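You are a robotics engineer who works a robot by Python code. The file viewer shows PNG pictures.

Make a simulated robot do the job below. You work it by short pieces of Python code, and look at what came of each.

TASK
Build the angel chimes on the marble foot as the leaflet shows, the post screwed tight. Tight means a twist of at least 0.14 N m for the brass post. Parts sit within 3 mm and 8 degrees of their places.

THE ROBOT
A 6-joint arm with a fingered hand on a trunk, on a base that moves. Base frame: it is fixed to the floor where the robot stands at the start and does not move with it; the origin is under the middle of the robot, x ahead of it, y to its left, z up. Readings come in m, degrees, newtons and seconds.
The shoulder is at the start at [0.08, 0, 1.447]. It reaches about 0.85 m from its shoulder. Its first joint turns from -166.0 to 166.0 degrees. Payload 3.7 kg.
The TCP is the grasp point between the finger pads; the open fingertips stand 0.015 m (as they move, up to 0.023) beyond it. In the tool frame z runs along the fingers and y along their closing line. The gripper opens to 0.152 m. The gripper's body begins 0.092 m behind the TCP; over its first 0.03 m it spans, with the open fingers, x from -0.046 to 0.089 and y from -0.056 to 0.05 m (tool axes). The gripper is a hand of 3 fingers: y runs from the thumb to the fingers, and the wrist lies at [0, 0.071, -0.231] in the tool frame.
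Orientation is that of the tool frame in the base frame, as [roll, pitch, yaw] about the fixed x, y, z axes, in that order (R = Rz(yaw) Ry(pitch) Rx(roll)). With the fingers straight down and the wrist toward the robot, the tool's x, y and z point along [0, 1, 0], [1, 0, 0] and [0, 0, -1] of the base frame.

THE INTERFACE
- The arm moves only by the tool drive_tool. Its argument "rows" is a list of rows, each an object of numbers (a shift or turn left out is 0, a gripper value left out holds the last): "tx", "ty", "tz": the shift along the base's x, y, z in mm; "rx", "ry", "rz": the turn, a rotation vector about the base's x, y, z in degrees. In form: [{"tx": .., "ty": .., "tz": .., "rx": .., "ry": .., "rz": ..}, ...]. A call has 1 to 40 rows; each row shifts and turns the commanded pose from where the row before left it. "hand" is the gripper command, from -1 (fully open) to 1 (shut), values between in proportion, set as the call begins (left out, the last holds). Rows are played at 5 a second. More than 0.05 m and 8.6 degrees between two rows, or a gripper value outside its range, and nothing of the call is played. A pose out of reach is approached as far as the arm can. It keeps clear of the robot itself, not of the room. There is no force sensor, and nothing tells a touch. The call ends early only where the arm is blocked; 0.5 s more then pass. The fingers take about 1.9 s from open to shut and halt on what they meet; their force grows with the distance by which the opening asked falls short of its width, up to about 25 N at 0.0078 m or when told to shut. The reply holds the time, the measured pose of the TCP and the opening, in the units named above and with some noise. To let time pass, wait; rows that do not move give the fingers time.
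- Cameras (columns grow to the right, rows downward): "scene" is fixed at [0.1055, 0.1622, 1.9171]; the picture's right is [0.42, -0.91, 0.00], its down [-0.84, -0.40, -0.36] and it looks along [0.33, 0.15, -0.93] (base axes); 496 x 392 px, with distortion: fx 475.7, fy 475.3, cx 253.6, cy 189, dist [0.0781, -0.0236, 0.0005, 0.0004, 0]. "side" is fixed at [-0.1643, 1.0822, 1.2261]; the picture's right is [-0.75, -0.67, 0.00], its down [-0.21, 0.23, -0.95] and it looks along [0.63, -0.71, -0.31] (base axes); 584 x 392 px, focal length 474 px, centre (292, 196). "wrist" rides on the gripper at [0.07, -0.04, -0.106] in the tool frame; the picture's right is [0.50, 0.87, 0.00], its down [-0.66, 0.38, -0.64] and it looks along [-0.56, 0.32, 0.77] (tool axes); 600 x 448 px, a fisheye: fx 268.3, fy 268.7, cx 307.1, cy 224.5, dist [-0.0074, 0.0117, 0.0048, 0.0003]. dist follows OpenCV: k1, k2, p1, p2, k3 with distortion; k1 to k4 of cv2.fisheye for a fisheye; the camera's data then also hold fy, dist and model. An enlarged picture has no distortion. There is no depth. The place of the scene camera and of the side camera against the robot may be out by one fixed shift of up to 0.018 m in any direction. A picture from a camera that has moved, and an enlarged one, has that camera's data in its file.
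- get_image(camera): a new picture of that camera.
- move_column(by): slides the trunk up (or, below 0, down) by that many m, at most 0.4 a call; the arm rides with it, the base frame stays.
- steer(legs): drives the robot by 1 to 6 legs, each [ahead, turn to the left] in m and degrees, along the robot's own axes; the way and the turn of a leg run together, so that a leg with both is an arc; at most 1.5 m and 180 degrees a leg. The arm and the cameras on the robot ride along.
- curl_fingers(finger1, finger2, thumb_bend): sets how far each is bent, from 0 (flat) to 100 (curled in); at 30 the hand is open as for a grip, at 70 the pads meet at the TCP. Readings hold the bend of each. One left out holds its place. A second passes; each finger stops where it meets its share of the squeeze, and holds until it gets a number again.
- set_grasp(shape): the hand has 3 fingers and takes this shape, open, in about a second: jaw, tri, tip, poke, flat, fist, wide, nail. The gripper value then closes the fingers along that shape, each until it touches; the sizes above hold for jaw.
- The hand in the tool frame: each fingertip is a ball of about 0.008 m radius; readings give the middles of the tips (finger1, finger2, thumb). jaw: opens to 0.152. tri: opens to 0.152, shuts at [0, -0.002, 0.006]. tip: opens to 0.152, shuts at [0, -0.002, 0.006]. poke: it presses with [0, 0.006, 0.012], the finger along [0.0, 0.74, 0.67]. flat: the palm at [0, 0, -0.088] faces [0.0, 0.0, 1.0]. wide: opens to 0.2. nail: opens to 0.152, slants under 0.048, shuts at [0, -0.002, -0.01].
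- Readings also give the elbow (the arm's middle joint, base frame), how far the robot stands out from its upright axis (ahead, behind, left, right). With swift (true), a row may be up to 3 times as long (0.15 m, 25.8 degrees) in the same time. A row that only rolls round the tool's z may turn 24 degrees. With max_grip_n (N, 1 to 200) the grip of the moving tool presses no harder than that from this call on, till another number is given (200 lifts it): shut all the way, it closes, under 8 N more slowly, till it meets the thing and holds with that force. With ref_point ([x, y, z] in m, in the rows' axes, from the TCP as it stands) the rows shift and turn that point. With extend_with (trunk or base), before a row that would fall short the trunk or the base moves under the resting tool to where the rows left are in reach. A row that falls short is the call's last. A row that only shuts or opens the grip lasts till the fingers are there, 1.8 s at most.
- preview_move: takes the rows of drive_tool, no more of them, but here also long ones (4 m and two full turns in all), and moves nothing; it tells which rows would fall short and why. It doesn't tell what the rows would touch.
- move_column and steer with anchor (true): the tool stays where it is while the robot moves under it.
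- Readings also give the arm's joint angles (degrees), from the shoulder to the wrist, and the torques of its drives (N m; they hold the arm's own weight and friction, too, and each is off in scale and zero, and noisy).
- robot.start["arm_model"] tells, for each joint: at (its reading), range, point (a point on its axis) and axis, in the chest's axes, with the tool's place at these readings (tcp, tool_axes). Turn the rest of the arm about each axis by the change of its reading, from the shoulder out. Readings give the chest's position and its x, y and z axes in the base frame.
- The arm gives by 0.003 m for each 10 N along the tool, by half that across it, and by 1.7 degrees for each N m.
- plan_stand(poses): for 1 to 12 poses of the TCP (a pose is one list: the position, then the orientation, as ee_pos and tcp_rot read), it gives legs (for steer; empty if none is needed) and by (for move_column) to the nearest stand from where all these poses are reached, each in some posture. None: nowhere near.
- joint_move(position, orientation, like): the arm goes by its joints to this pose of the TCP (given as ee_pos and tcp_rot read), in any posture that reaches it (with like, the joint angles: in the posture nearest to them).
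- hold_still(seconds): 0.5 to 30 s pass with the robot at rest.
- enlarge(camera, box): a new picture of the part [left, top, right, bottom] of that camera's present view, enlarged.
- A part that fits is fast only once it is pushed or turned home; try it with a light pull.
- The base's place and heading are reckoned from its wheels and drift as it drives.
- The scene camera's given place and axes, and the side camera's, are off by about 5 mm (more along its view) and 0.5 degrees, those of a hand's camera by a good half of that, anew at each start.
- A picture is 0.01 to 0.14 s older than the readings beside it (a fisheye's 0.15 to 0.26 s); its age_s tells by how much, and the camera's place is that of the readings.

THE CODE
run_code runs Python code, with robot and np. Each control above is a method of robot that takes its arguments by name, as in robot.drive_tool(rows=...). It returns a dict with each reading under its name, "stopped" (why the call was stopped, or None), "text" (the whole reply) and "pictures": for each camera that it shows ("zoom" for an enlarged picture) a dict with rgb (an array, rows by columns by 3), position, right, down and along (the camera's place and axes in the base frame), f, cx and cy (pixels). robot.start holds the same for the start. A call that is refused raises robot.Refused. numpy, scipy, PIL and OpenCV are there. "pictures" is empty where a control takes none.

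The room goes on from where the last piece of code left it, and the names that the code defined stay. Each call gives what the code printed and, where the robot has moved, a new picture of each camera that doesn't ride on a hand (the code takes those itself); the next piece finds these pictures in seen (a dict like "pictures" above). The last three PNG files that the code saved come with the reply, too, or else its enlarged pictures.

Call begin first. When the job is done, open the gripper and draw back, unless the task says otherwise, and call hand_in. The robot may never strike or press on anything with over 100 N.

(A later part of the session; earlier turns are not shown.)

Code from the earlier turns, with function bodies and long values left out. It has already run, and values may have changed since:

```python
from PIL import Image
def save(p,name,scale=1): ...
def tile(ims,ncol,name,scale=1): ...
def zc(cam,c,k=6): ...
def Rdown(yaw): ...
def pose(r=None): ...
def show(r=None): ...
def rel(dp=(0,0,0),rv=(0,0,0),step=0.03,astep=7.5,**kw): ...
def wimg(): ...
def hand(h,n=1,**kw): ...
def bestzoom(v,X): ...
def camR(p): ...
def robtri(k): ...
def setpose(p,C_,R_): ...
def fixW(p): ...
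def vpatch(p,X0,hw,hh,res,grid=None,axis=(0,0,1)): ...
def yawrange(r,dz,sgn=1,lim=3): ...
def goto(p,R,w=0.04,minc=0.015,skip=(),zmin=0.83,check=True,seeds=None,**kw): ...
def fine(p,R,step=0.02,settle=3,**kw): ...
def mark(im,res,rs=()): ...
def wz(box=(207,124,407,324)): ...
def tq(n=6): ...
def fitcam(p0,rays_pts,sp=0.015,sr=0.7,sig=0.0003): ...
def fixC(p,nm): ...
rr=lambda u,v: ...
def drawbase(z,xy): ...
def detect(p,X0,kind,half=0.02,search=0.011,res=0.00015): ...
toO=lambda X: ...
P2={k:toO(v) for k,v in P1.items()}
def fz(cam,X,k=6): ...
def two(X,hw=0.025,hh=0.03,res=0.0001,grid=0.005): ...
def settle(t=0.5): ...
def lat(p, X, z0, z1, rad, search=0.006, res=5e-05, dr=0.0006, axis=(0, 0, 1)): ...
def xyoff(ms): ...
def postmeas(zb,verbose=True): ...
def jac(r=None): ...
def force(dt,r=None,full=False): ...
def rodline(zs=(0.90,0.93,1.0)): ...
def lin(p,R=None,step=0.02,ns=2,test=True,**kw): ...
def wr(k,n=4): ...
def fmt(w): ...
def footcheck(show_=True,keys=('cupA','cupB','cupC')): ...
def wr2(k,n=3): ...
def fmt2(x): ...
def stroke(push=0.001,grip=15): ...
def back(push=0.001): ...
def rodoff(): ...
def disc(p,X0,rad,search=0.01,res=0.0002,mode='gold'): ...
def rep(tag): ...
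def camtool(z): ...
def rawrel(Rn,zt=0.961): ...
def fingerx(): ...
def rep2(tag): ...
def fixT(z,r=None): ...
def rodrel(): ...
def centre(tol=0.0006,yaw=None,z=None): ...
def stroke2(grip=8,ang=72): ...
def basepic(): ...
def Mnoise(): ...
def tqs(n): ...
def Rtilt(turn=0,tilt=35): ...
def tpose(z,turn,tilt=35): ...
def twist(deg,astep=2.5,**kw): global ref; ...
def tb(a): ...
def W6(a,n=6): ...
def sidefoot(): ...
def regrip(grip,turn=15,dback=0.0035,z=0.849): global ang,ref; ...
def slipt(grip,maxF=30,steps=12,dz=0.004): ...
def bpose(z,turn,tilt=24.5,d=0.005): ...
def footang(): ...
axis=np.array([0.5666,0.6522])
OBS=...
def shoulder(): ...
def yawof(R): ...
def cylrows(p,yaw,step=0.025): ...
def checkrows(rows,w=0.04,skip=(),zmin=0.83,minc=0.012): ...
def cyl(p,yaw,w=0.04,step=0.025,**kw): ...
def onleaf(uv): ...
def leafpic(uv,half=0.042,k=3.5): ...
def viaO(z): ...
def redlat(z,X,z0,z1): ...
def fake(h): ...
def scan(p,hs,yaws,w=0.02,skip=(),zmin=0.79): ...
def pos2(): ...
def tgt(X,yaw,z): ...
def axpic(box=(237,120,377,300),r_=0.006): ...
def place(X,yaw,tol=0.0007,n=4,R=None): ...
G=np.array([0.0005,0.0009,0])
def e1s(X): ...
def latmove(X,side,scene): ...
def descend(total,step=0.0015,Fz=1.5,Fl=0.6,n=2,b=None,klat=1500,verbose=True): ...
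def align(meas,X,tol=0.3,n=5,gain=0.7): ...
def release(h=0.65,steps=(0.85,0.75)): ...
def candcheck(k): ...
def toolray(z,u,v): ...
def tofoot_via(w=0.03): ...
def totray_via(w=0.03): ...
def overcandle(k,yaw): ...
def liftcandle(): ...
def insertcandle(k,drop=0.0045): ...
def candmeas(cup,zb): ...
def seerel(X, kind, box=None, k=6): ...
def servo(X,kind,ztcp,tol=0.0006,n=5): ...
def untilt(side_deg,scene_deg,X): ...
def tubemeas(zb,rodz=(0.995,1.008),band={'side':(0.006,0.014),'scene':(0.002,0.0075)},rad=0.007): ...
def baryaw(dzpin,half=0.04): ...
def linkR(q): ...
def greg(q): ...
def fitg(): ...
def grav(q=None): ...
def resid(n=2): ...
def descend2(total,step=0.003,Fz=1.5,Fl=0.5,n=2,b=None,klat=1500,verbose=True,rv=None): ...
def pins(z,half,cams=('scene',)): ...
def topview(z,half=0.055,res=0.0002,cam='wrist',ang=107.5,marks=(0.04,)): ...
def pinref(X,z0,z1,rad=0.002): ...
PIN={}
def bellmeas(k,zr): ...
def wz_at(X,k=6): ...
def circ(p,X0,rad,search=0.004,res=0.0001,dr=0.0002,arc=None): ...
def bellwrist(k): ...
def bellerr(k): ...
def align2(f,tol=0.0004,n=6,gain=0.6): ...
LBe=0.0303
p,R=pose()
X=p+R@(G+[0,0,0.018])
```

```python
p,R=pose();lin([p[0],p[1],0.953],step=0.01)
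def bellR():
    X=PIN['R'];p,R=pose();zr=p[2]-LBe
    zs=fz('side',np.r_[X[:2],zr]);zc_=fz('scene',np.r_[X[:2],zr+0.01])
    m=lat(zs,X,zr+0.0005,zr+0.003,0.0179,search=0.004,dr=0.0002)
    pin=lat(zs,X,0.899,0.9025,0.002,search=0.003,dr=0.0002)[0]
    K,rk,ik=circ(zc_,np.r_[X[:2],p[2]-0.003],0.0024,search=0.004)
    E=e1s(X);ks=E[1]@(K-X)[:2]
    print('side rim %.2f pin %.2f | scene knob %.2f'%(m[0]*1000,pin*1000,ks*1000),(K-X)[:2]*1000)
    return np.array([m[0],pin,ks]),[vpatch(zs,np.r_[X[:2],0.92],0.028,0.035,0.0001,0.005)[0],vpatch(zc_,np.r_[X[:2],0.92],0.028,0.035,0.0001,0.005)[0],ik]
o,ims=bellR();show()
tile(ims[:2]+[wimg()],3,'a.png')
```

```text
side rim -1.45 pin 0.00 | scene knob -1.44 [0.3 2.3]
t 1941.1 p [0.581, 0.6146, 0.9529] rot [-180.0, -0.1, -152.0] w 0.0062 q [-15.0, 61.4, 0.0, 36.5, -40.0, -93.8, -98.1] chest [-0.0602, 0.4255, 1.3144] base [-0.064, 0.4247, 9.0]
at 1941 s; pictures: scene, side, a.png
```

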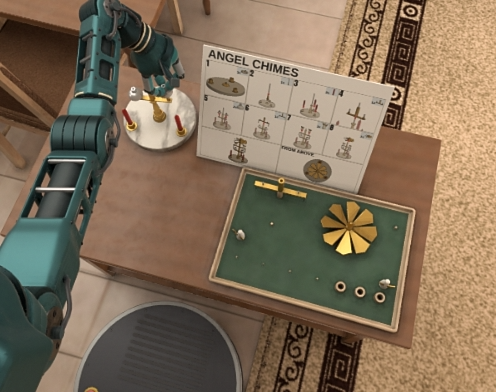

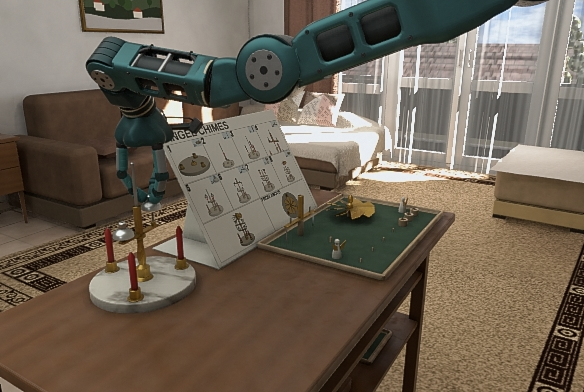

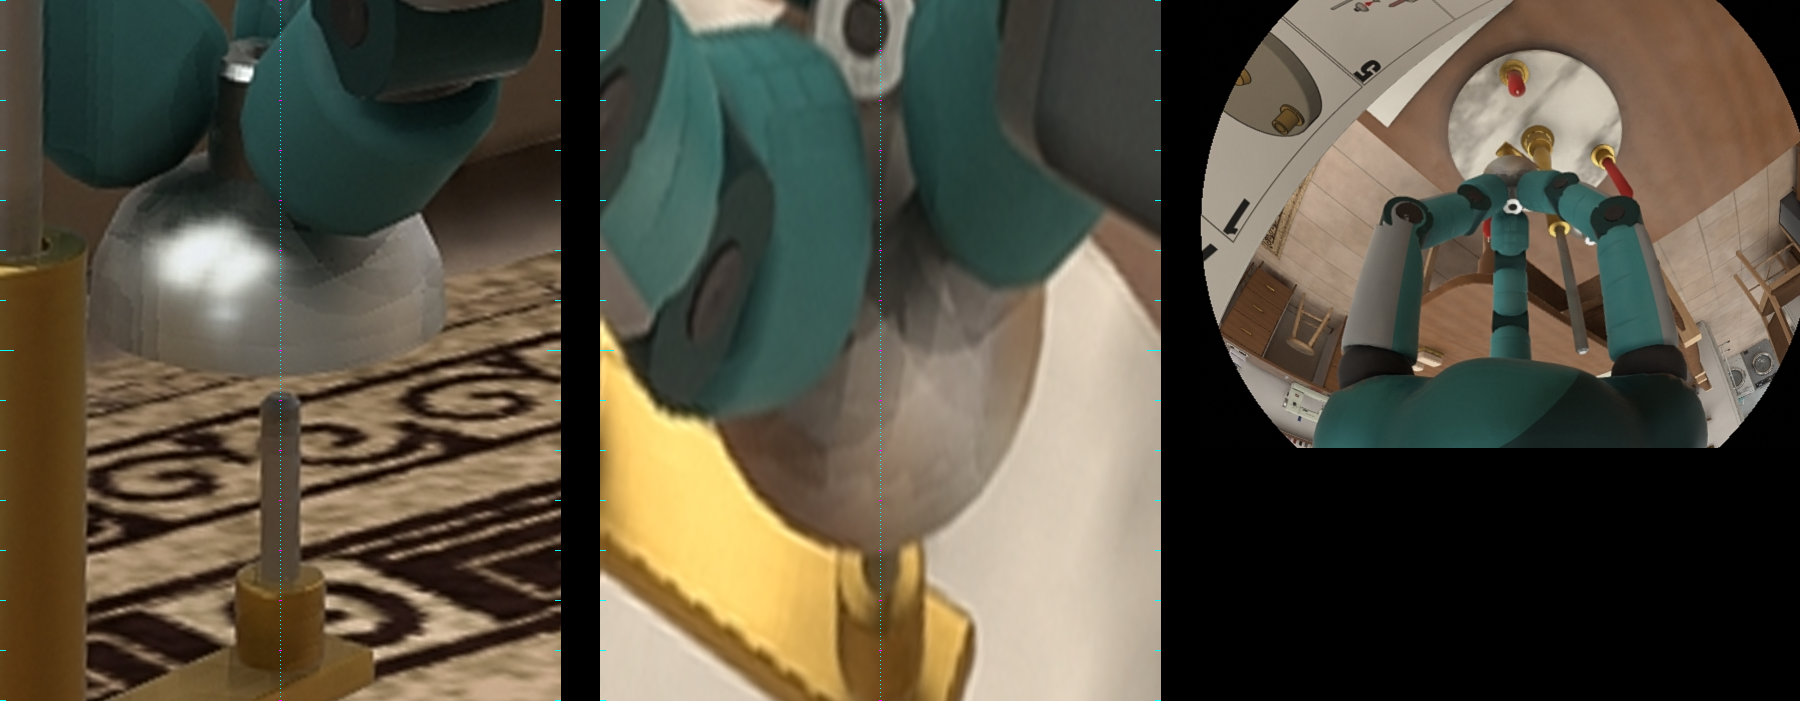

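```python
def mR():
    o,ims=bellR();return np.array([o[0]-o[1]-0.0001,o[2]])*1000,ims
rel([0,0,-0.004]);settle()
o,ims=align(mR,PIN['R'],tol=0.35,n=6,gain=0.6);show()
tile(ims[:2],2,'a.png')
```

```text
side rim -1.60 pin 0.00 | scene knob -1.58 [0.3 2.5]
side rim -0.25 pin 0.00 | scene knob 0.33 [1.5 1. ]
side rim -0.70 pin 0.00 | scene knob -0.65 [0.5 1.4]
side rim 0.60 pin 0.00 | scene knob 0.14 [0.2 0. ]
side rim 3.95 pin 0.00 | scene knob 0.06 [0.5 0.4]
side rim -1.45 pin 0.00 | scene knob 0.74 [2.7 1.6]
t 1950.1 p [0.5824, 0.613, 0.9495] rot [-180.0, -0.1, -152.0] w 0.0072 q [-14.8, 62.2, 0.0, 34.3, -39.9, -92.6, -97.3] chest [-0.0602, 0.4255, 1.3144] base [-0.064, 0.4247, 9.0]
at 1950 s; pictures: scene, side, a.png
```

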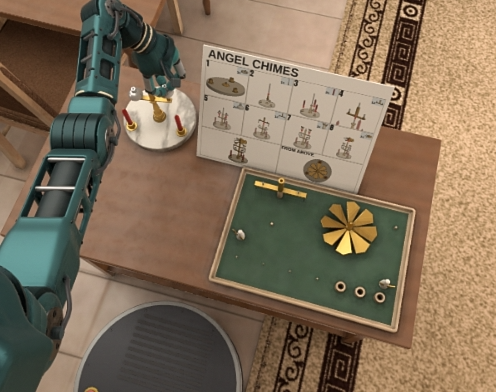

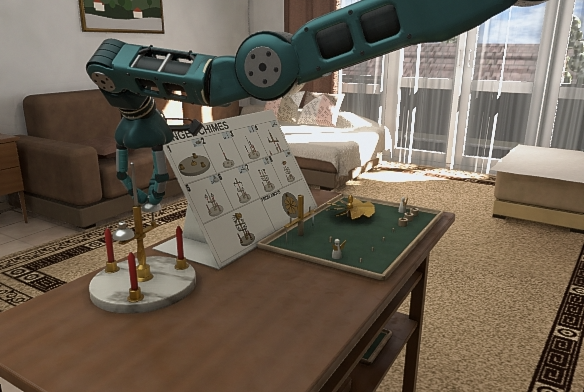

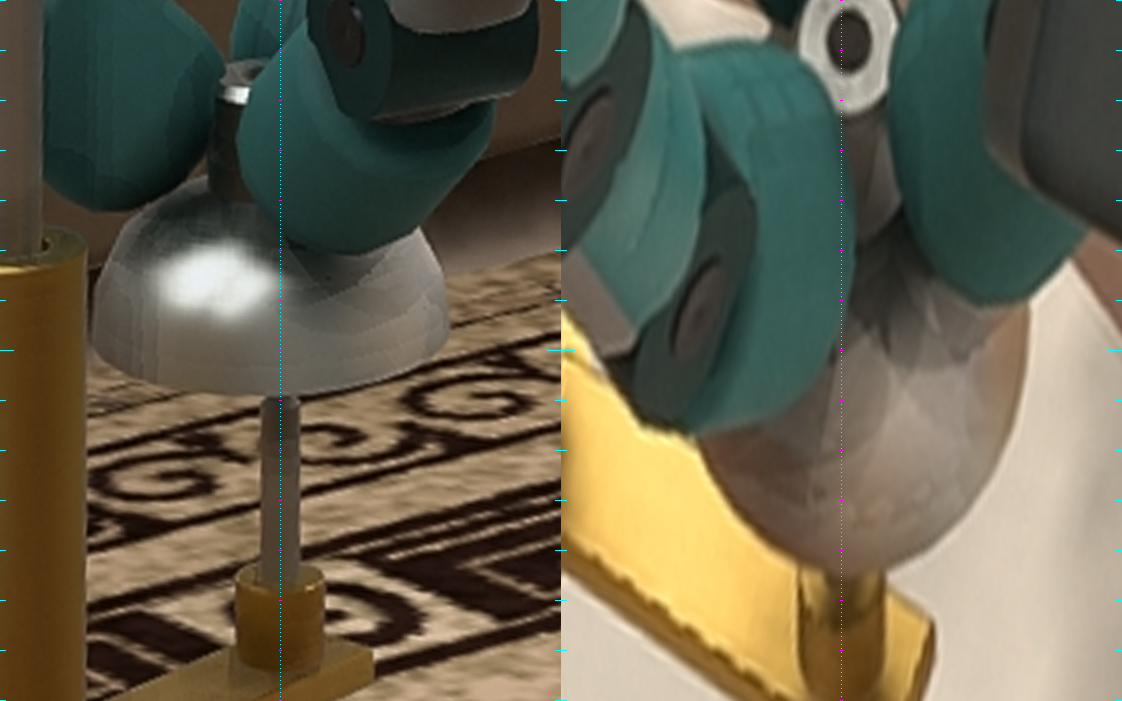

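```python
rv=untilt(-2.0,0,PIN['R']);print(rv)
rel([0,0,0],rv,ref_point=[0,0,-0.02]);settle(0.7)
def bellR():
    X=PIN['R'];p,R=pose();zr=p[2]-LBe+0.001
    zs=fz('side',np.r_[X[:2],zr]);zc_=fz('scene',np.r_[X[:2],zr+0.01])
    m=lat(zs,X,zr+0.001,zr+0.004,0.0179,search=0.0025,dr=0.0001)
    pin=lat(zs,X,0.899,0.9025,0.002,search=0.003,dr=0.0002)[0]
    K,rk,ik=circ(zc_,np.r_[X[:2],p[2]-0.003],0.0024,search=0.004)
    E=e1s(X);ks=E[1]@(K-X)[:2]
    print('side rim %.2f pin %.2f | scene knob %.2f'%(m[0]*1000,pin*1000,ks*1000),(K-X)[:2]*1000)
    return np.array([m[0],pin,ks]),[vpatch(zs,np.r_[X[:2],0.925],0.028,0.035,0.0001,0.005)[0],vpatch(zc_,np.r_[X[:2],0.925],0.028,0.035,0.0001,0.005)[0],ik]
o,ims=bellR();show();tile(ims[:2],2,'a.png')
```

```text
[ 1.438  -1.4765  0.    ]
side rim -0.90 pin 0.00 | scene knob 0.35 [0.6 0.1]
t 1951.5 p [0.5813, 0.6113, 0.9505] rot [179.6, 1.8, -152.0] w 0.0071 q [-14.7, 58.6, 0.0, 42.0, -39.5, -94.3, -98.9] chest [-0.0602, 0.4255, 1.3144] base [-0.064, 0.4247, 9.0]
at 1952 s; pictures: scene, side, a.png
```

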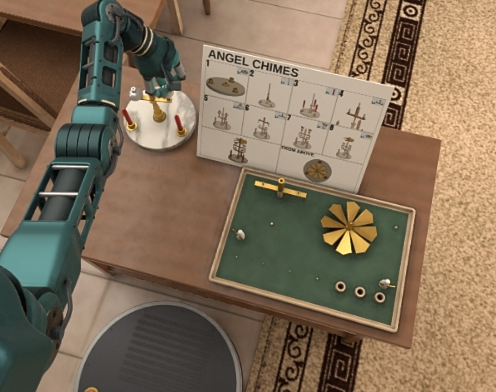

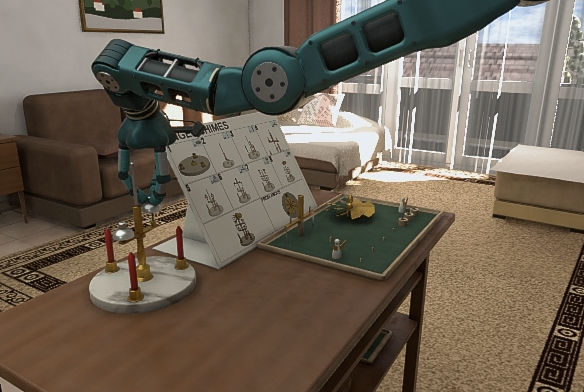

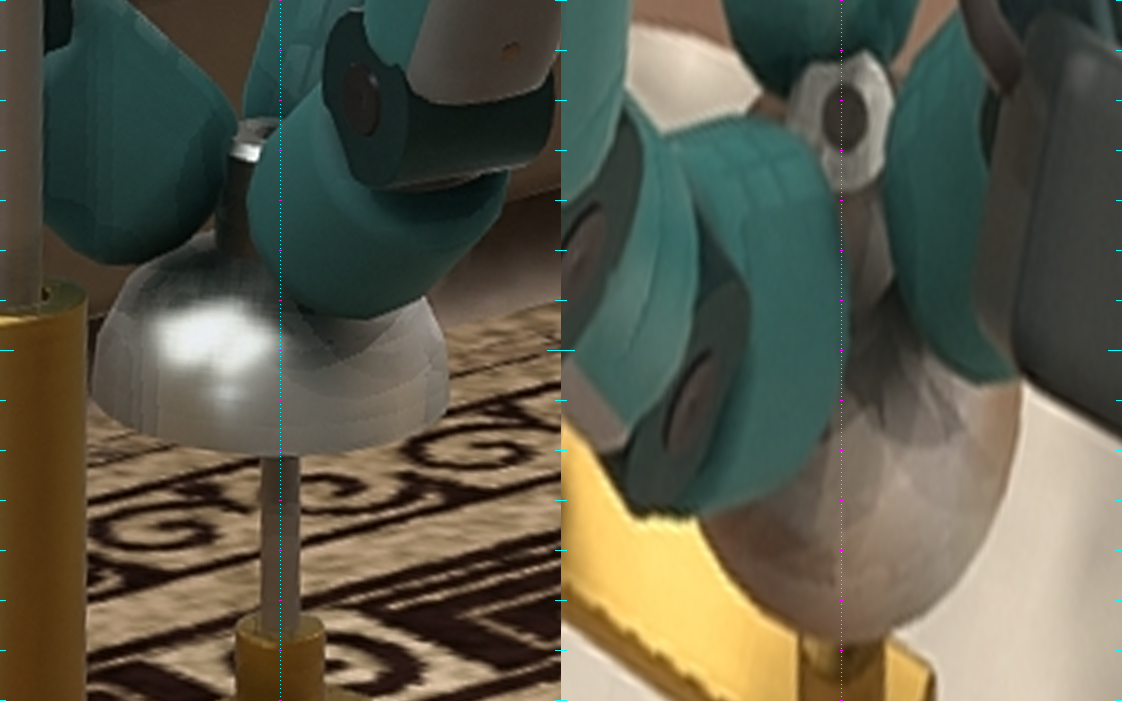

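```python
def mR():
    o,ims=bellR();return np.array([o[0]-o[1],o[2]])*1000,ims
o,ims=align(mR,PIN['R'],tol=0.4,n=5,gain=0.55)
if np.abs(o).max()<0.7:
    F,b=descend2(0.012,step=0.002,Fz=1.0,Fl=0.4)
    o,ims=bellR()
show();tile(ims[:2],2,'a.png')
```

```text
side rim -0.90 pin 0.00 | scene knob 0.35 [0.6 0.1]
side rim -1.30 pin 0.00 | scene knob 0.28 [0.6 0.2]
side rim 0.15 pin 0.00 | scene knob -0.48 [-0.9 -0.2]
side rim -0.55 pin 0.00 | scene knob -0.36 [0.2 0.7]
side rim 0.00 pin 0.00 | scene knob -0.56 [-0.5  0.3]
  2.0 z 0.9478 [-0.01 -0.02  0.04]
  4.0 z 0.9455 [0.02 0.01 0.01]
  6.0 z 0.9435 [ 0.03  0.   -0.08]
  8.0 z 0.9401 [-0.08  0.32  0.17]
  10.0 z 0.9389 [-0.04  0.32  0.05]
  12.0 z 0.9375 [-0.05  0.27  0.03]
side rim 0.50 pin 0.20 | scene knob 0.58 [-0.2 -1. ]
t 1973.4 p [0.5802, 0.6113, 0.9375] rot [179.6, 1.8, -152.0] w 0.0072 q [-14.5, 58.1, 0.0, 40.3, -39.4, -92.5, -97.6] chest [-0.0603, 0.4255, 1.3144] base [-0.064, 0.4247, 9.0]
at 1973 s; pictures: scene, side, a.png
```

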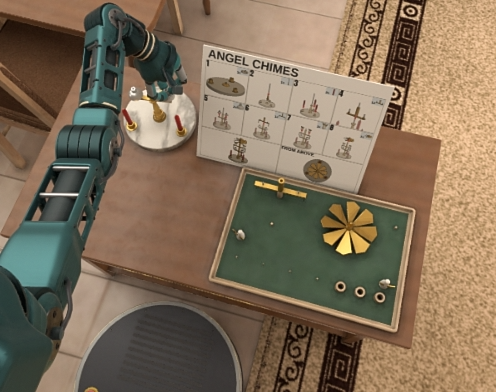

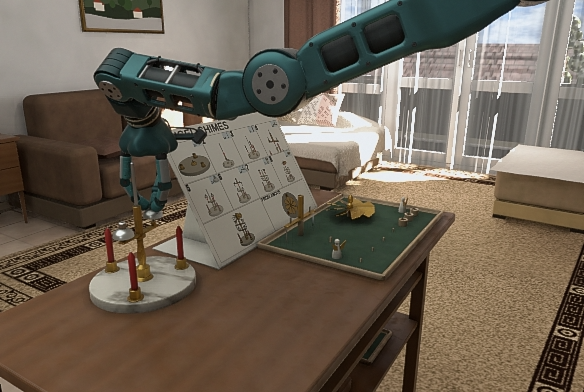

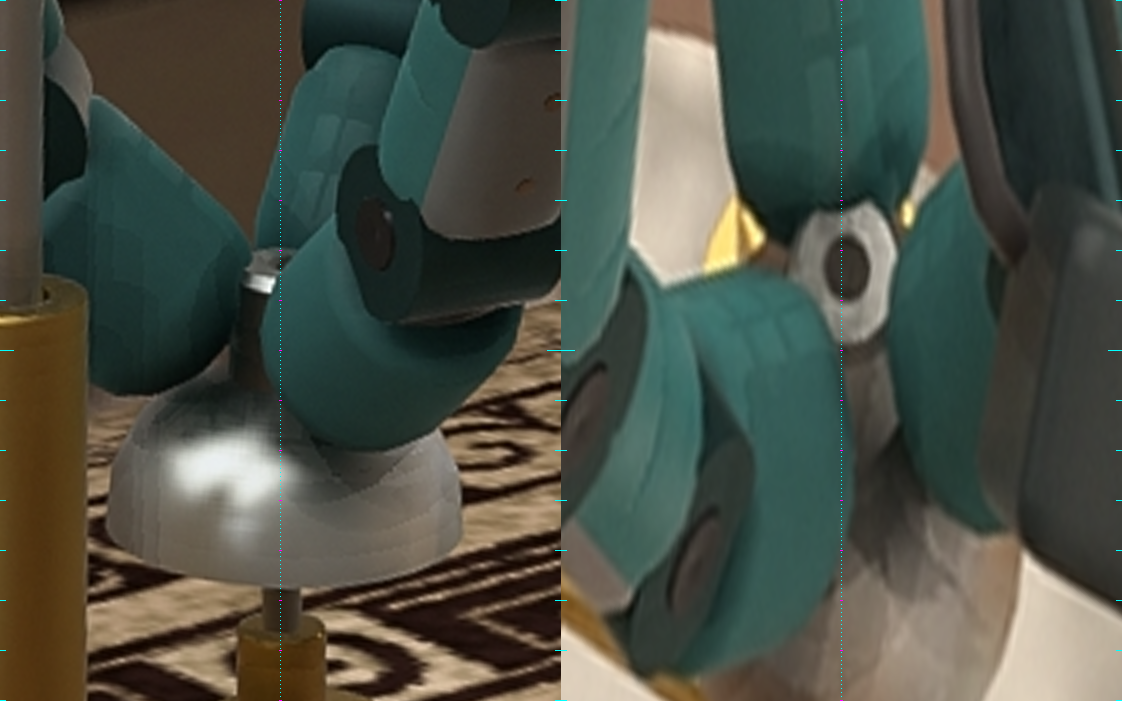

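```python
rel([0.0001,0.0003,0]);settle()
F,b=descend2(0.010,step=0.0015,Fz=0.7,Fl=0.4,b=b)
o,ims=bellR();show()
X=np.r_[axis,1.02]
tile([ims[0],vpatch(fz('side',X),X,0.035,0.035,0.0001,0.005)[0],wimg()],3,'a.png')
```

```text
1.5 z 0.9353 [ 0.05 -0.04 -0.2 ]
  3.0 z 0.9338 [-0.01  0.07  0.04]
  4.5 z 0.9328 [ 0.06 -0.04  0.12]
  6.0 z 0.9326 [ 0.16 -0.47  0.32]
  7.5 z 0.9314 [ 0.06 -0.02  0.04]
  9.0 z 0.9288 [ 0.02 -0.01  0.03]
  10.0 z 0.9295 [-0.02  0.07  0.12]
side rim -0.80 pin -0.85 | scene knob -0.35 [-0.2  0.3]
t 1990.5 p [0.5814, 0.6119, 0.9295] rot [179.6, 1.8, -152.0] w 0.0065 q [-14.7, 58.5, 0.0, 37.6, -39.3, -90.8, -96.0] chest [-0.0602, 0.4255, 1.3144] base [-0.064, 0.4247, 9.0]
at 1990 s; pictures: scene, side
```

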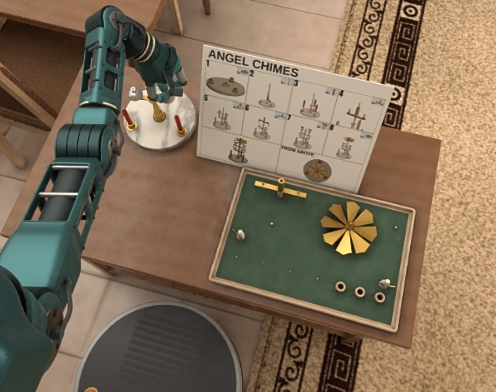

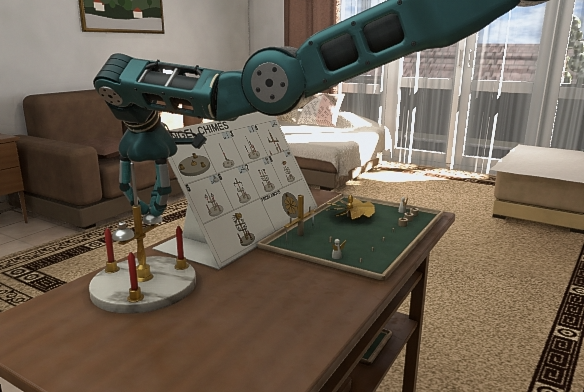

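```python
X=np.r_[axis,1.02]
tile([ims[0],vpatch(fz('side',X),X,0.035,0.035,0.0001,0.005)[0]],2,'b.png')
save(wimg(),'w.png')
```

```text
at 1990 s; pictures: b.png, w.png
```

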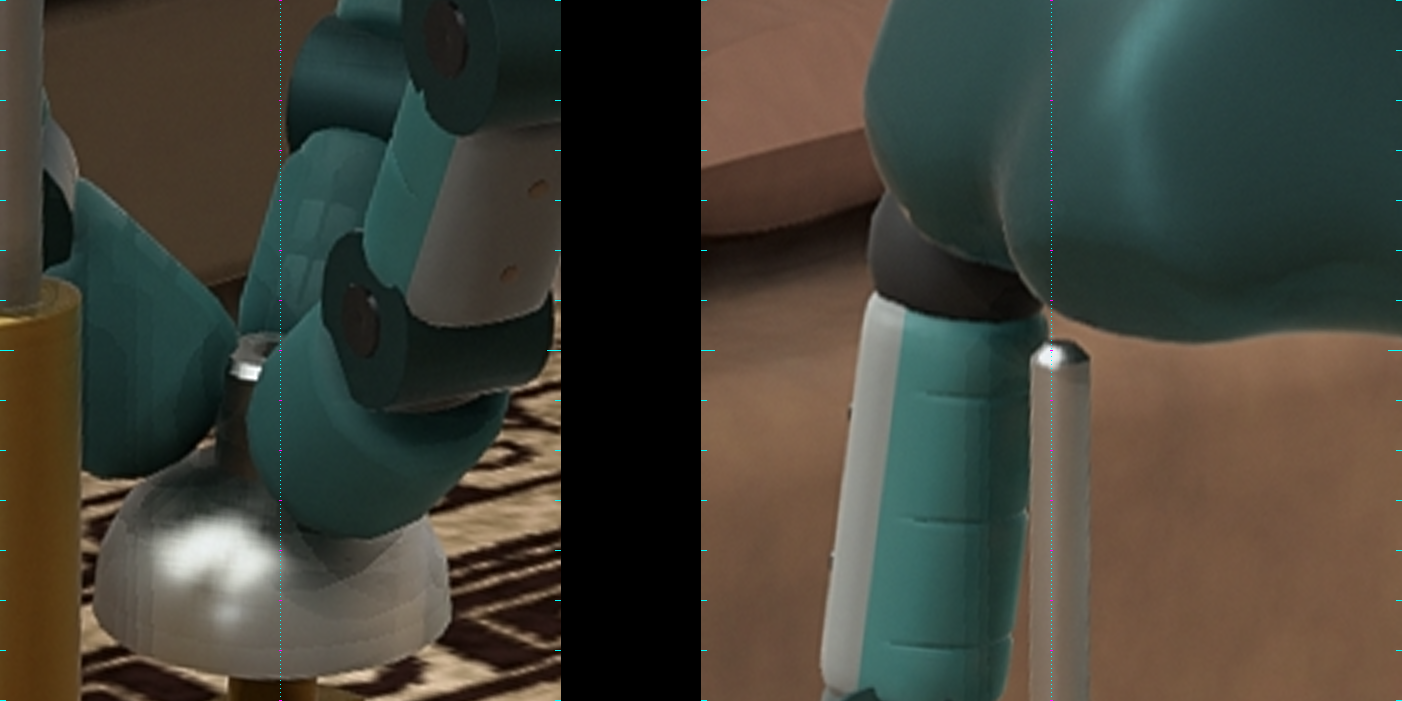

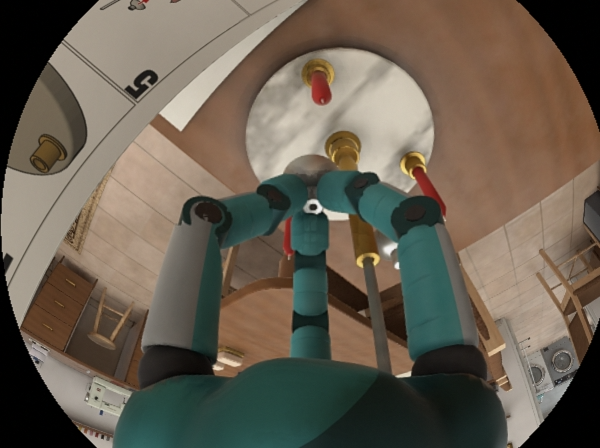

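```python
release(0.70);show()
print(force(resid(3)-b))
rel([0,0,0.02],step=0.004);settle();print(force(resid(3)-b))
p,R=pose();lin([p[0],p[1],1.0],Rdown(-152),step=0.012)
print(cyl([0.56,0.55,1.0],-140,w=0.023))
print(cyl([0.47,0.42,0.99],-140,w=0.023))
X=np.r_[axis,0.91]
tile(two(X,0.07,0.045,0.0002),1,'b.png')
save(topview(0.9235,cam='scene',half=0.065),'t.png')
```

```text
t 1994.0 p [0.5813, 0.6119, 0.9296] rot [179.6, 1.8, -152.0] w 0.0232 q [-14.7, 58.5, 0.0, 37.7, -39.3, -90.8, -96.0] chest [-0.0603, 0.4254, 1.3144] base [-0.064, 0.4247, 9.0]
[0.0626 0.0091 0.2495]
[-0.0143  0.0218  0.303 ]
(np.float64(0.021942652847841998), 'post')
(np.float64(0.05369660771503556), 'leaf')
at 2005 s; pictures: scene, side, b.png, t.png
```

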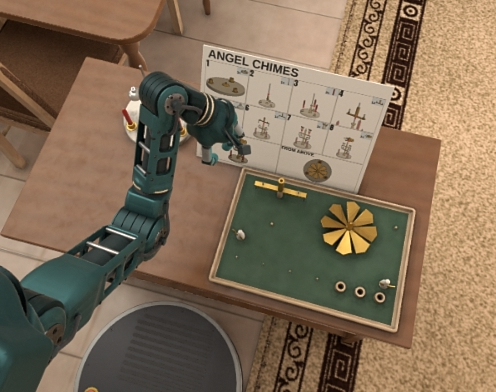

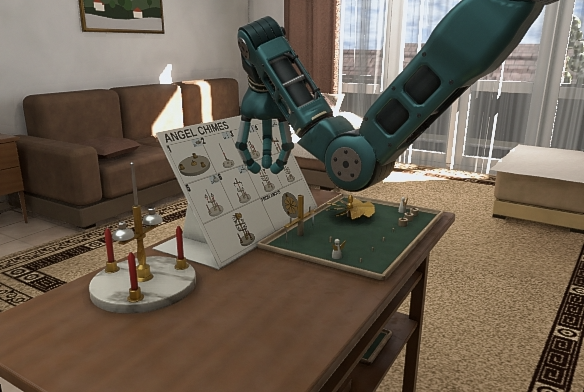

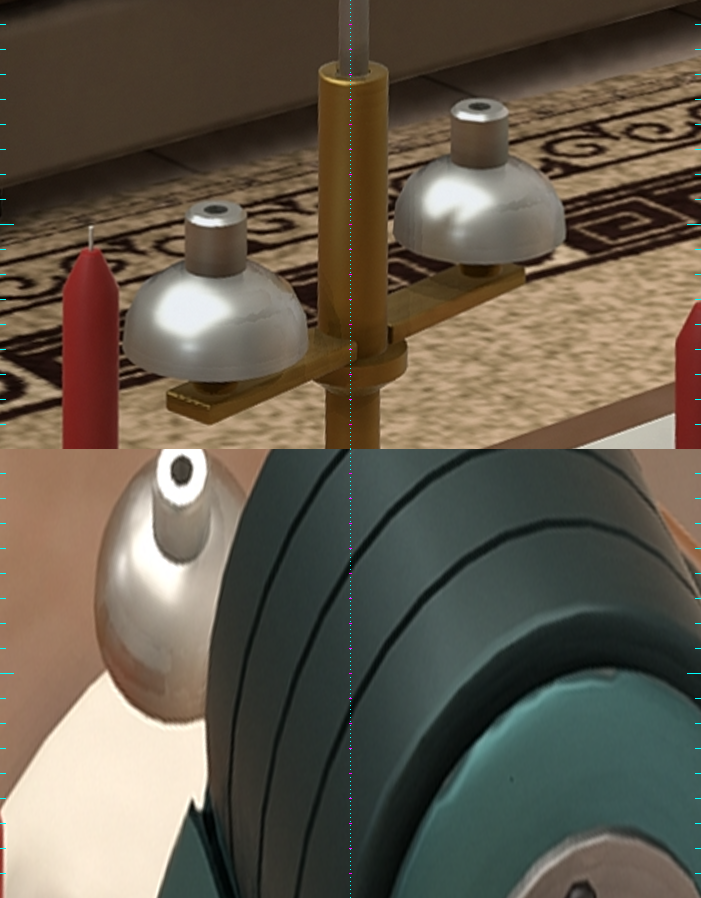

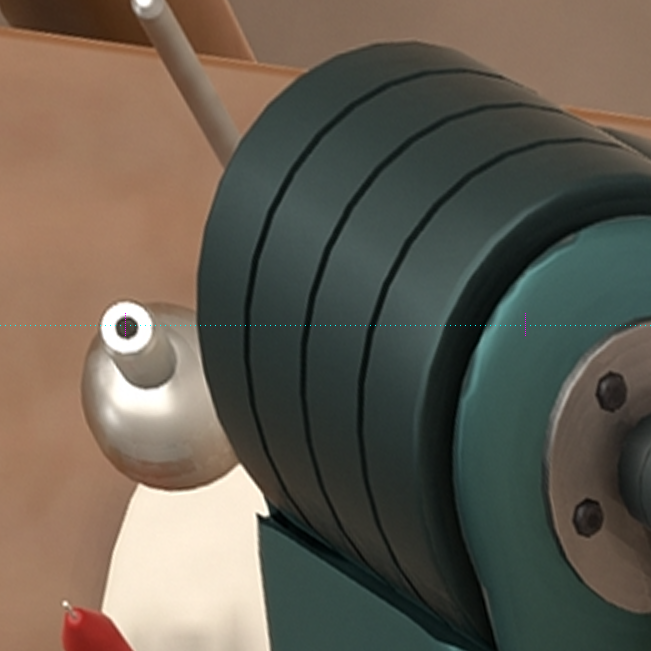

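```python
OBS['bellR']=(np.r_[PIN['R'][:2],0.905],np.r_[PIN['R'][:2],0.906],0.018)
U=P2['uptop'];X=np.r_[U[:2],0.84]
tile([vpatch(fz(c,X,5),X,0.07,0.06,0.0002,0.01)[0] for c in('side','scene')],2,'b.png')
z=wz_at(X,3);save(z,'w.png')
print('up');scan(np.r_[U[:2],0.880],[1.29,1.32,1.35,1.38],[-120,-130,-140,-150,-160,-170,-180,-190],w=0.032,skip=('up',))
print('post');scan(np.r_[axis,1.08],[1.30,1.32,1.35,1.38],[-90,-100,-110,-120,-130,-140,-150],w=0.012)
print('post');scan(np.r_[axis,0.99],[1.30,1.32,1.35,1.38],[-90,-100,-110,-120,-130,-140,-150],w=0.012,skip=('post',))
```

```text
up
  h 1.29  -120:e91/68l -130:e90/70l -140:e88/70z -150:e86/70l -160:e83/68l -170:e79/63l -180:e75/60l -190:e70/58l
  h 1.32  -120:e87/68l -130:e86/70l -140:e84/70z -150:e82/70l -160:e79/68l -170:e75/63l -180:e71/60l -190:e66/58l
  h 1.35  -120:e83/68l -130:e82/70l -140:e80/70z -150:e77/70l -160:e74/68l -170:e70/63l -180:e65/60l -190:e60/58l
  h 1.38  -120:e77/68l -130:e76/70l -140:e74/70z -150:e72/70l -160:e68/68l -170:e64/63l -180:e59/60l -190:e54/58l
post
  h 1.3  -90:e75/37p -100:e72/37p -110:e69/37p -120:e65/37p -130:e60/37p -140:e54/37p -150:e46/37p
  h 1.32  -90:e75/37p -100:e72/37p -110:e69/37p -120:e65/37p -130:e60/37p -140:e54/37p -150:e46/37p
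  h 1.35  -90:e74/37p -100:e72/37p -110:e69/37p -120:e64/37p -130:e59/37p -140:e53/37p -150:e46/37p
  h 1.38  -90:e73/37p -100:e71/37p -110:e67/37p -120:e63/37p -130:e58/37p -140:e52/37p -150:e44/37p
post
  h 1.3  -90:e72/26t -100:e70/26t -110:e67/26t -120:e62/26t -130:e57/26t -140:e51/26t -150:e43/26t
  h 1.32  -90:e71/26t -100:e69/26t -110:e65/26t -120:e61/26t -130:e56/26t -140:e49/26t -150:e40/26t
  h 1.35  -90:e69/26t -100:e66/26t -110:e63/26t -120:e58/26t -130:e52/26t -140:e45/26t -150:e35/26t
  h 1.38  -90:e65/26t -100:e63/26t -110:e59/26t -120:e54/26t -130:e48/26t -140:e40/26t -150:e26/26t
at 2005 s; pictures: b.png, w.png
```

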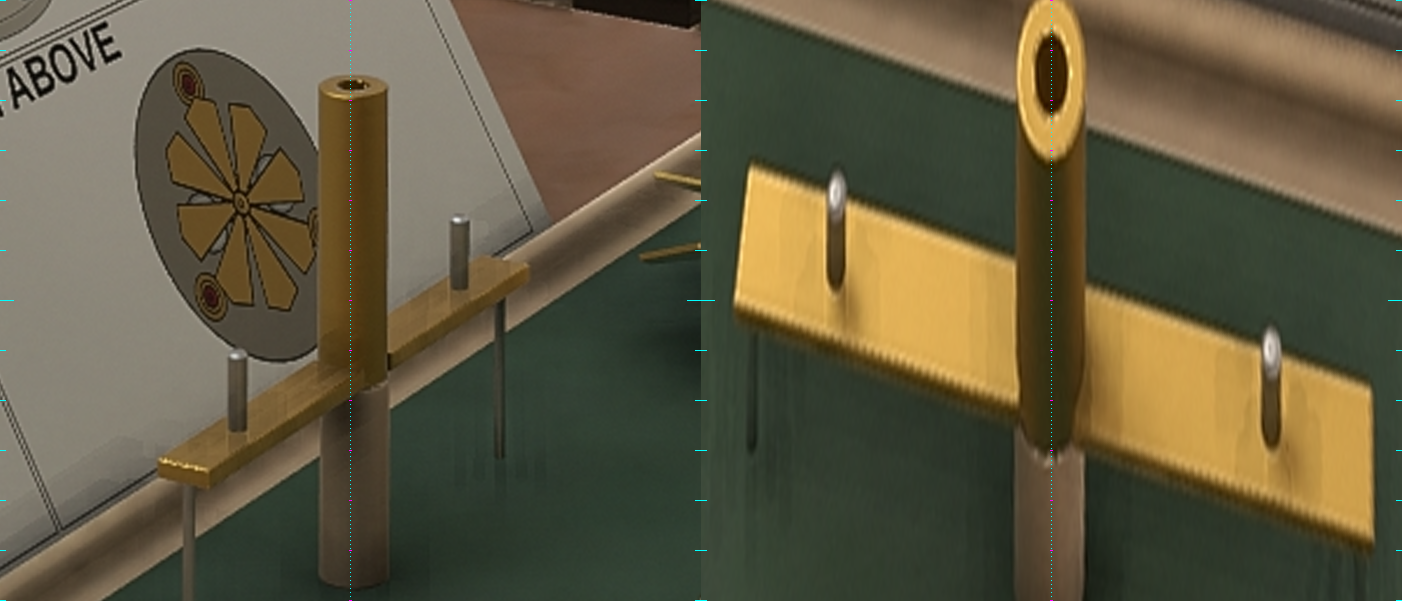

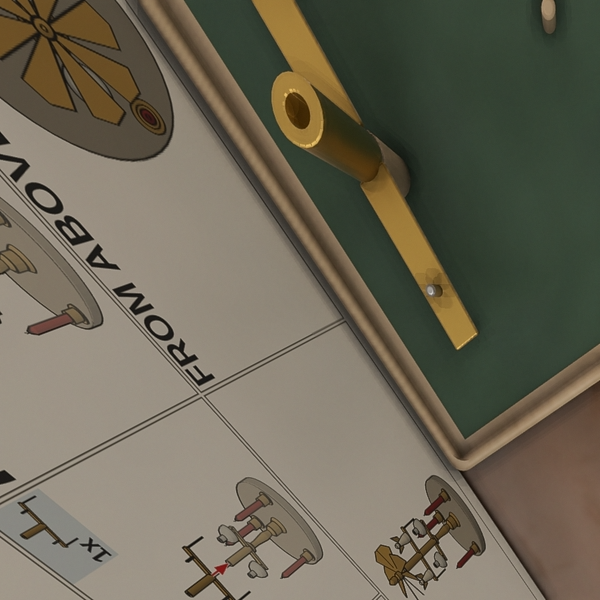

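```python
hand(0.56,3)
U=P2['uptop']
print(cyl([0.48,0.30,0.96],-148,w=0.035))
print(cyl(tgt(U,-148,0.915),-148,w=0.035,skip=('up',)))
i1=servo(U,'tube',0.915);show()
tile([i1,wimg()],2,'a.png')
```

```text
(np.float64(0.05048281514917095), 'up')
(np.float64(0.06547166933897253), 'z')
  servo [ 0.81 -3.61] 0.2
  servo [0.17 0.57] 0.0
t 2011.9 p [0.5029, 0.2746, 0.915] rot [-180.0, 0.2, -147.9] w 0.0335 q [22.5, 32.5, 0.0, 87.3, -26.7, -88.9, -142.2] chest [-0.0603, 0.4252, 1.3144] base [-0.064, 0.4247, 9.0]
at 2012 s; pictures: scene, side, a.png
```

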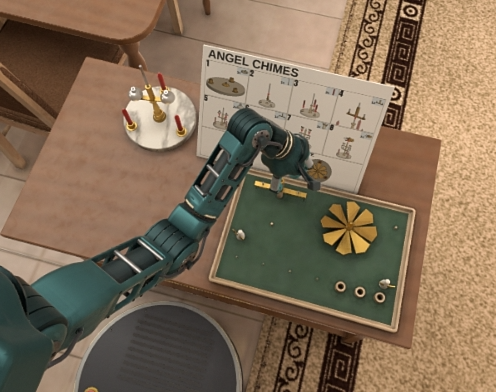

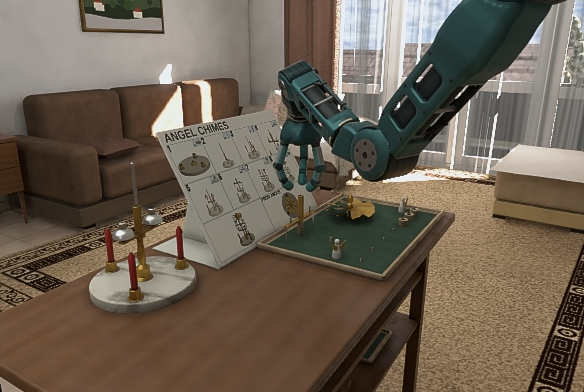

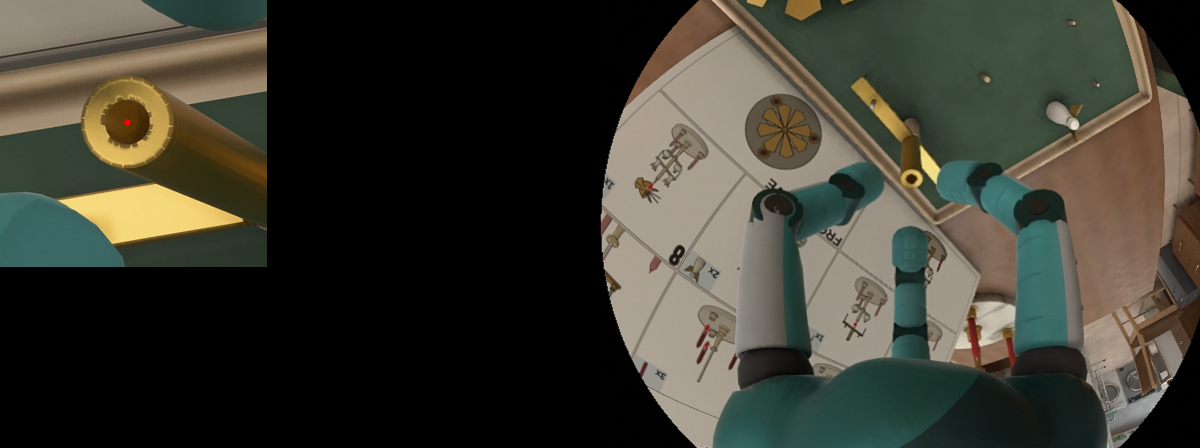

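```python
def rotim(a,deg):
    return np.array(Image.fromarray(a).rotate(deg,resample=Image.BICUBIC))
zs=[zc('wrist',c,k) for c,k in(((183,131),5),((75,160),4),((265,310),5),((110,335),4))]
tile([rotim(z['rgb'],d) for z,d in zip(zs,(-140,-140,-150,-160))],2,'a.png')
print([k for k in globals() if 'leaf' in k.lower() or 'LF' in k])
```

```text
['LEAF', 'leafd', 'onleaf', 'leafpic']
at 2012 s; pictures: a.png
```

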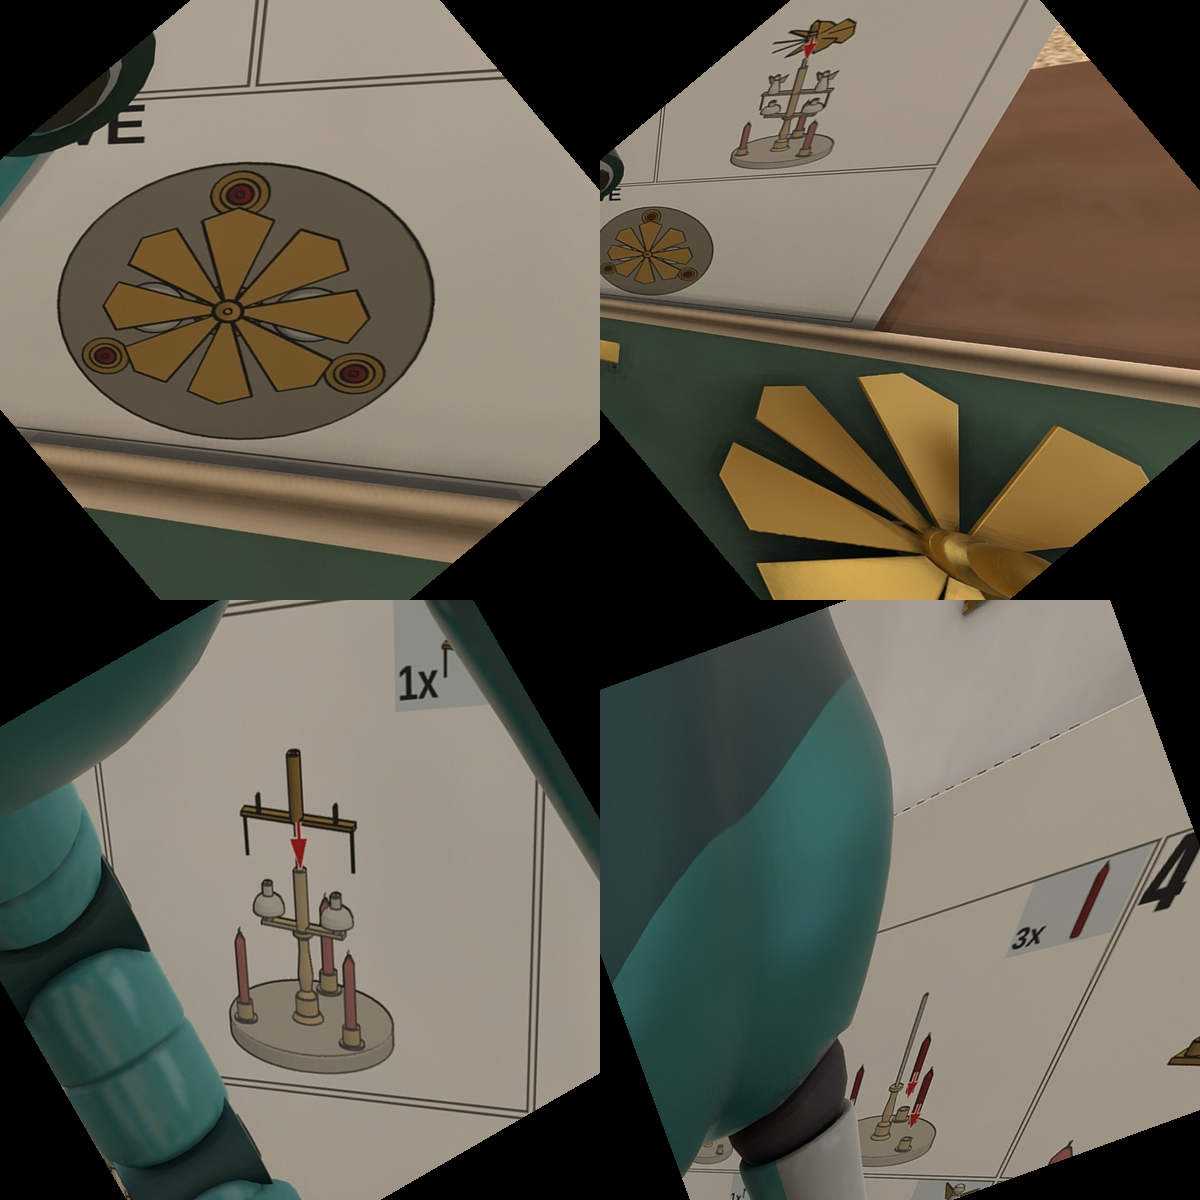

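```python
p,R=pose();rel([0,0,0.880-p[2]],step=0.01);settle(0.7)
i1=servo(U,'tube',0.880,tol=0.0005);show()
b=resid(4)
hand(1,12,max_grip_n=7);settle();show();print(force(resid(3)-b));zg=pose()[0][2]
X=np.r_[U[:2],0.85]
tile([i1]+[vpatch(fz(c,X,5),X,0.05,0.05,0.0002,0.01)[0] for c in('side','scene')],3,'a.png')
```

```text
servo [-0.85  2.03] -0.4
  servo [0.27 0.83] -0.1
  servo [-0.65  0.73] -0.9
  servo [0.13 0.55] -1.8
  servo [-0.38 -0.51] 1.1
t 2019.1 p [0.503, 0.2743, 0.879] rot [-180.0, 0.2, -147.9] w 0.0335 q [22.4, 30.6, 0.0, 82.7, -27.0, -83.1, -139.2] chest [-0.0603, 0.4253, 1.3144] base [-0.064, 0.4247, 9.0]
t 2025.4 p [0.5028, 0.274, 0.8789] rot [-179.9, 0.2, -147.9] w 0.009 q [22.4, 30.5, 0.0, 82.8, -27.0, -83.1, -139.2] chest [-0.0602, 0.4252, 1.3144] base [-0.064, 0.4247, 9.0]
[-0.231  -0.1146 -0.4016]
at 2027 s; pictures: scene, side, a.png
```

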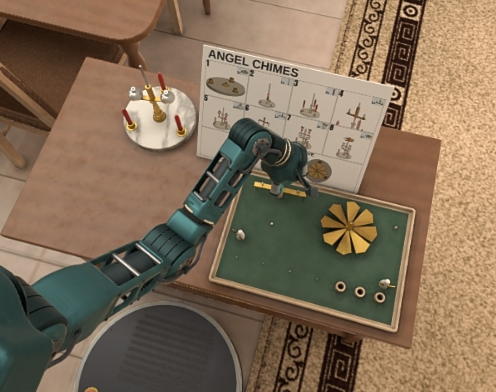

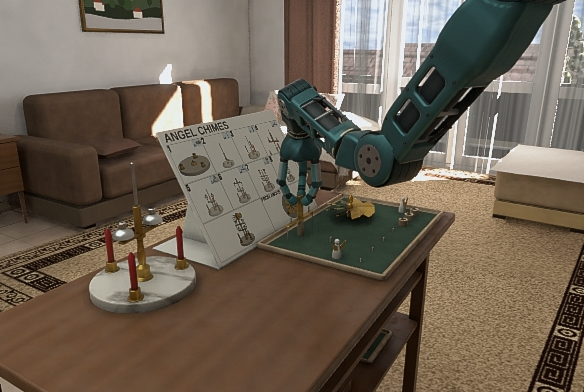

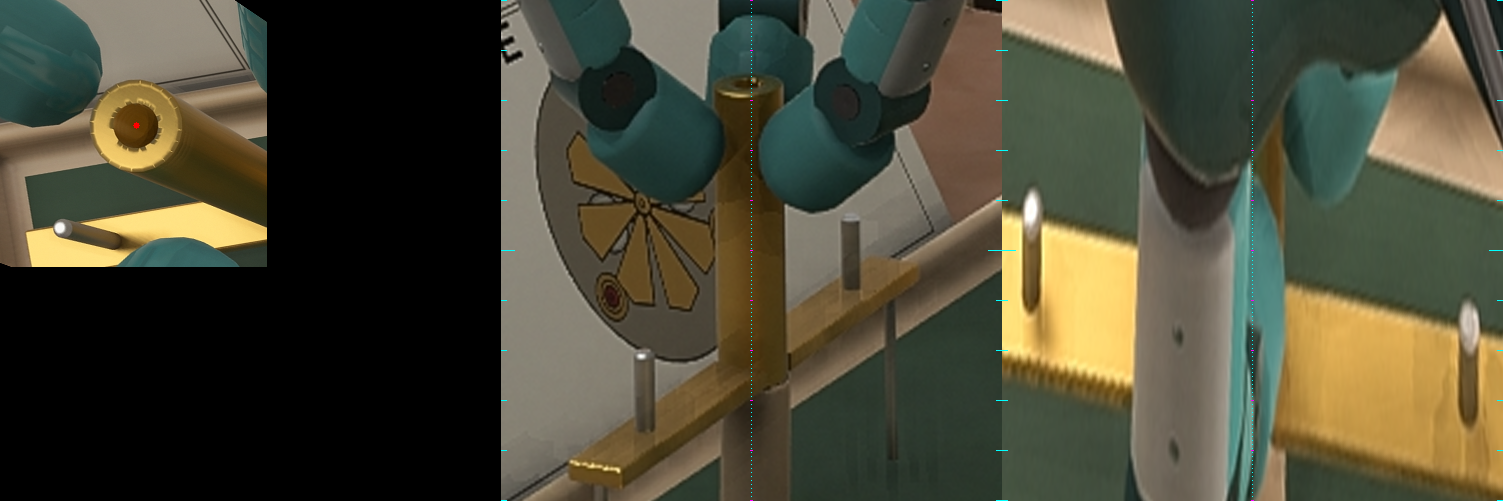

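```python
for s in (0.004,0.006,0.01,0.01,0.02):
    rel([0,0,s],step=0.005);settle(0.5);F=force(resid(2)-b);print(round(pose()[0][2],4),F.round(2))
    if np.linalg.norm(F)>3:break
show()
p,R=pose();X=np.r_[U[:2],0.87]
tile([vpatch(fz(c,X,5),X,0.07,0.07,0.0002,0.01)[0] for c in('side',)]+[wimg()],2,'a.png')
```

```text
0.8828 [-0.19 -0.11 -0.64]
0.8893 [-0.24 -0.12 -0.63]
0.9011 [-0.08  0.1  -0.74]
0.9108 [-0.06  0.13 -0.67]
0.9291 [-0.08  0.09 -0.74]
t 2039.2 p [0.5024, 0.2744, 0.9291] rot [-180.0, 0.2, -147.9] w 0.0076 q [22.5, 33.5, 0.0, 88.8, -26.7, -91.2, -143.4] chest [-0.0601, 0.4253, 1.3144] base [-0.064, 0.4247, 9.0]
at 2039 s; pictures: scene, side, a.png
```

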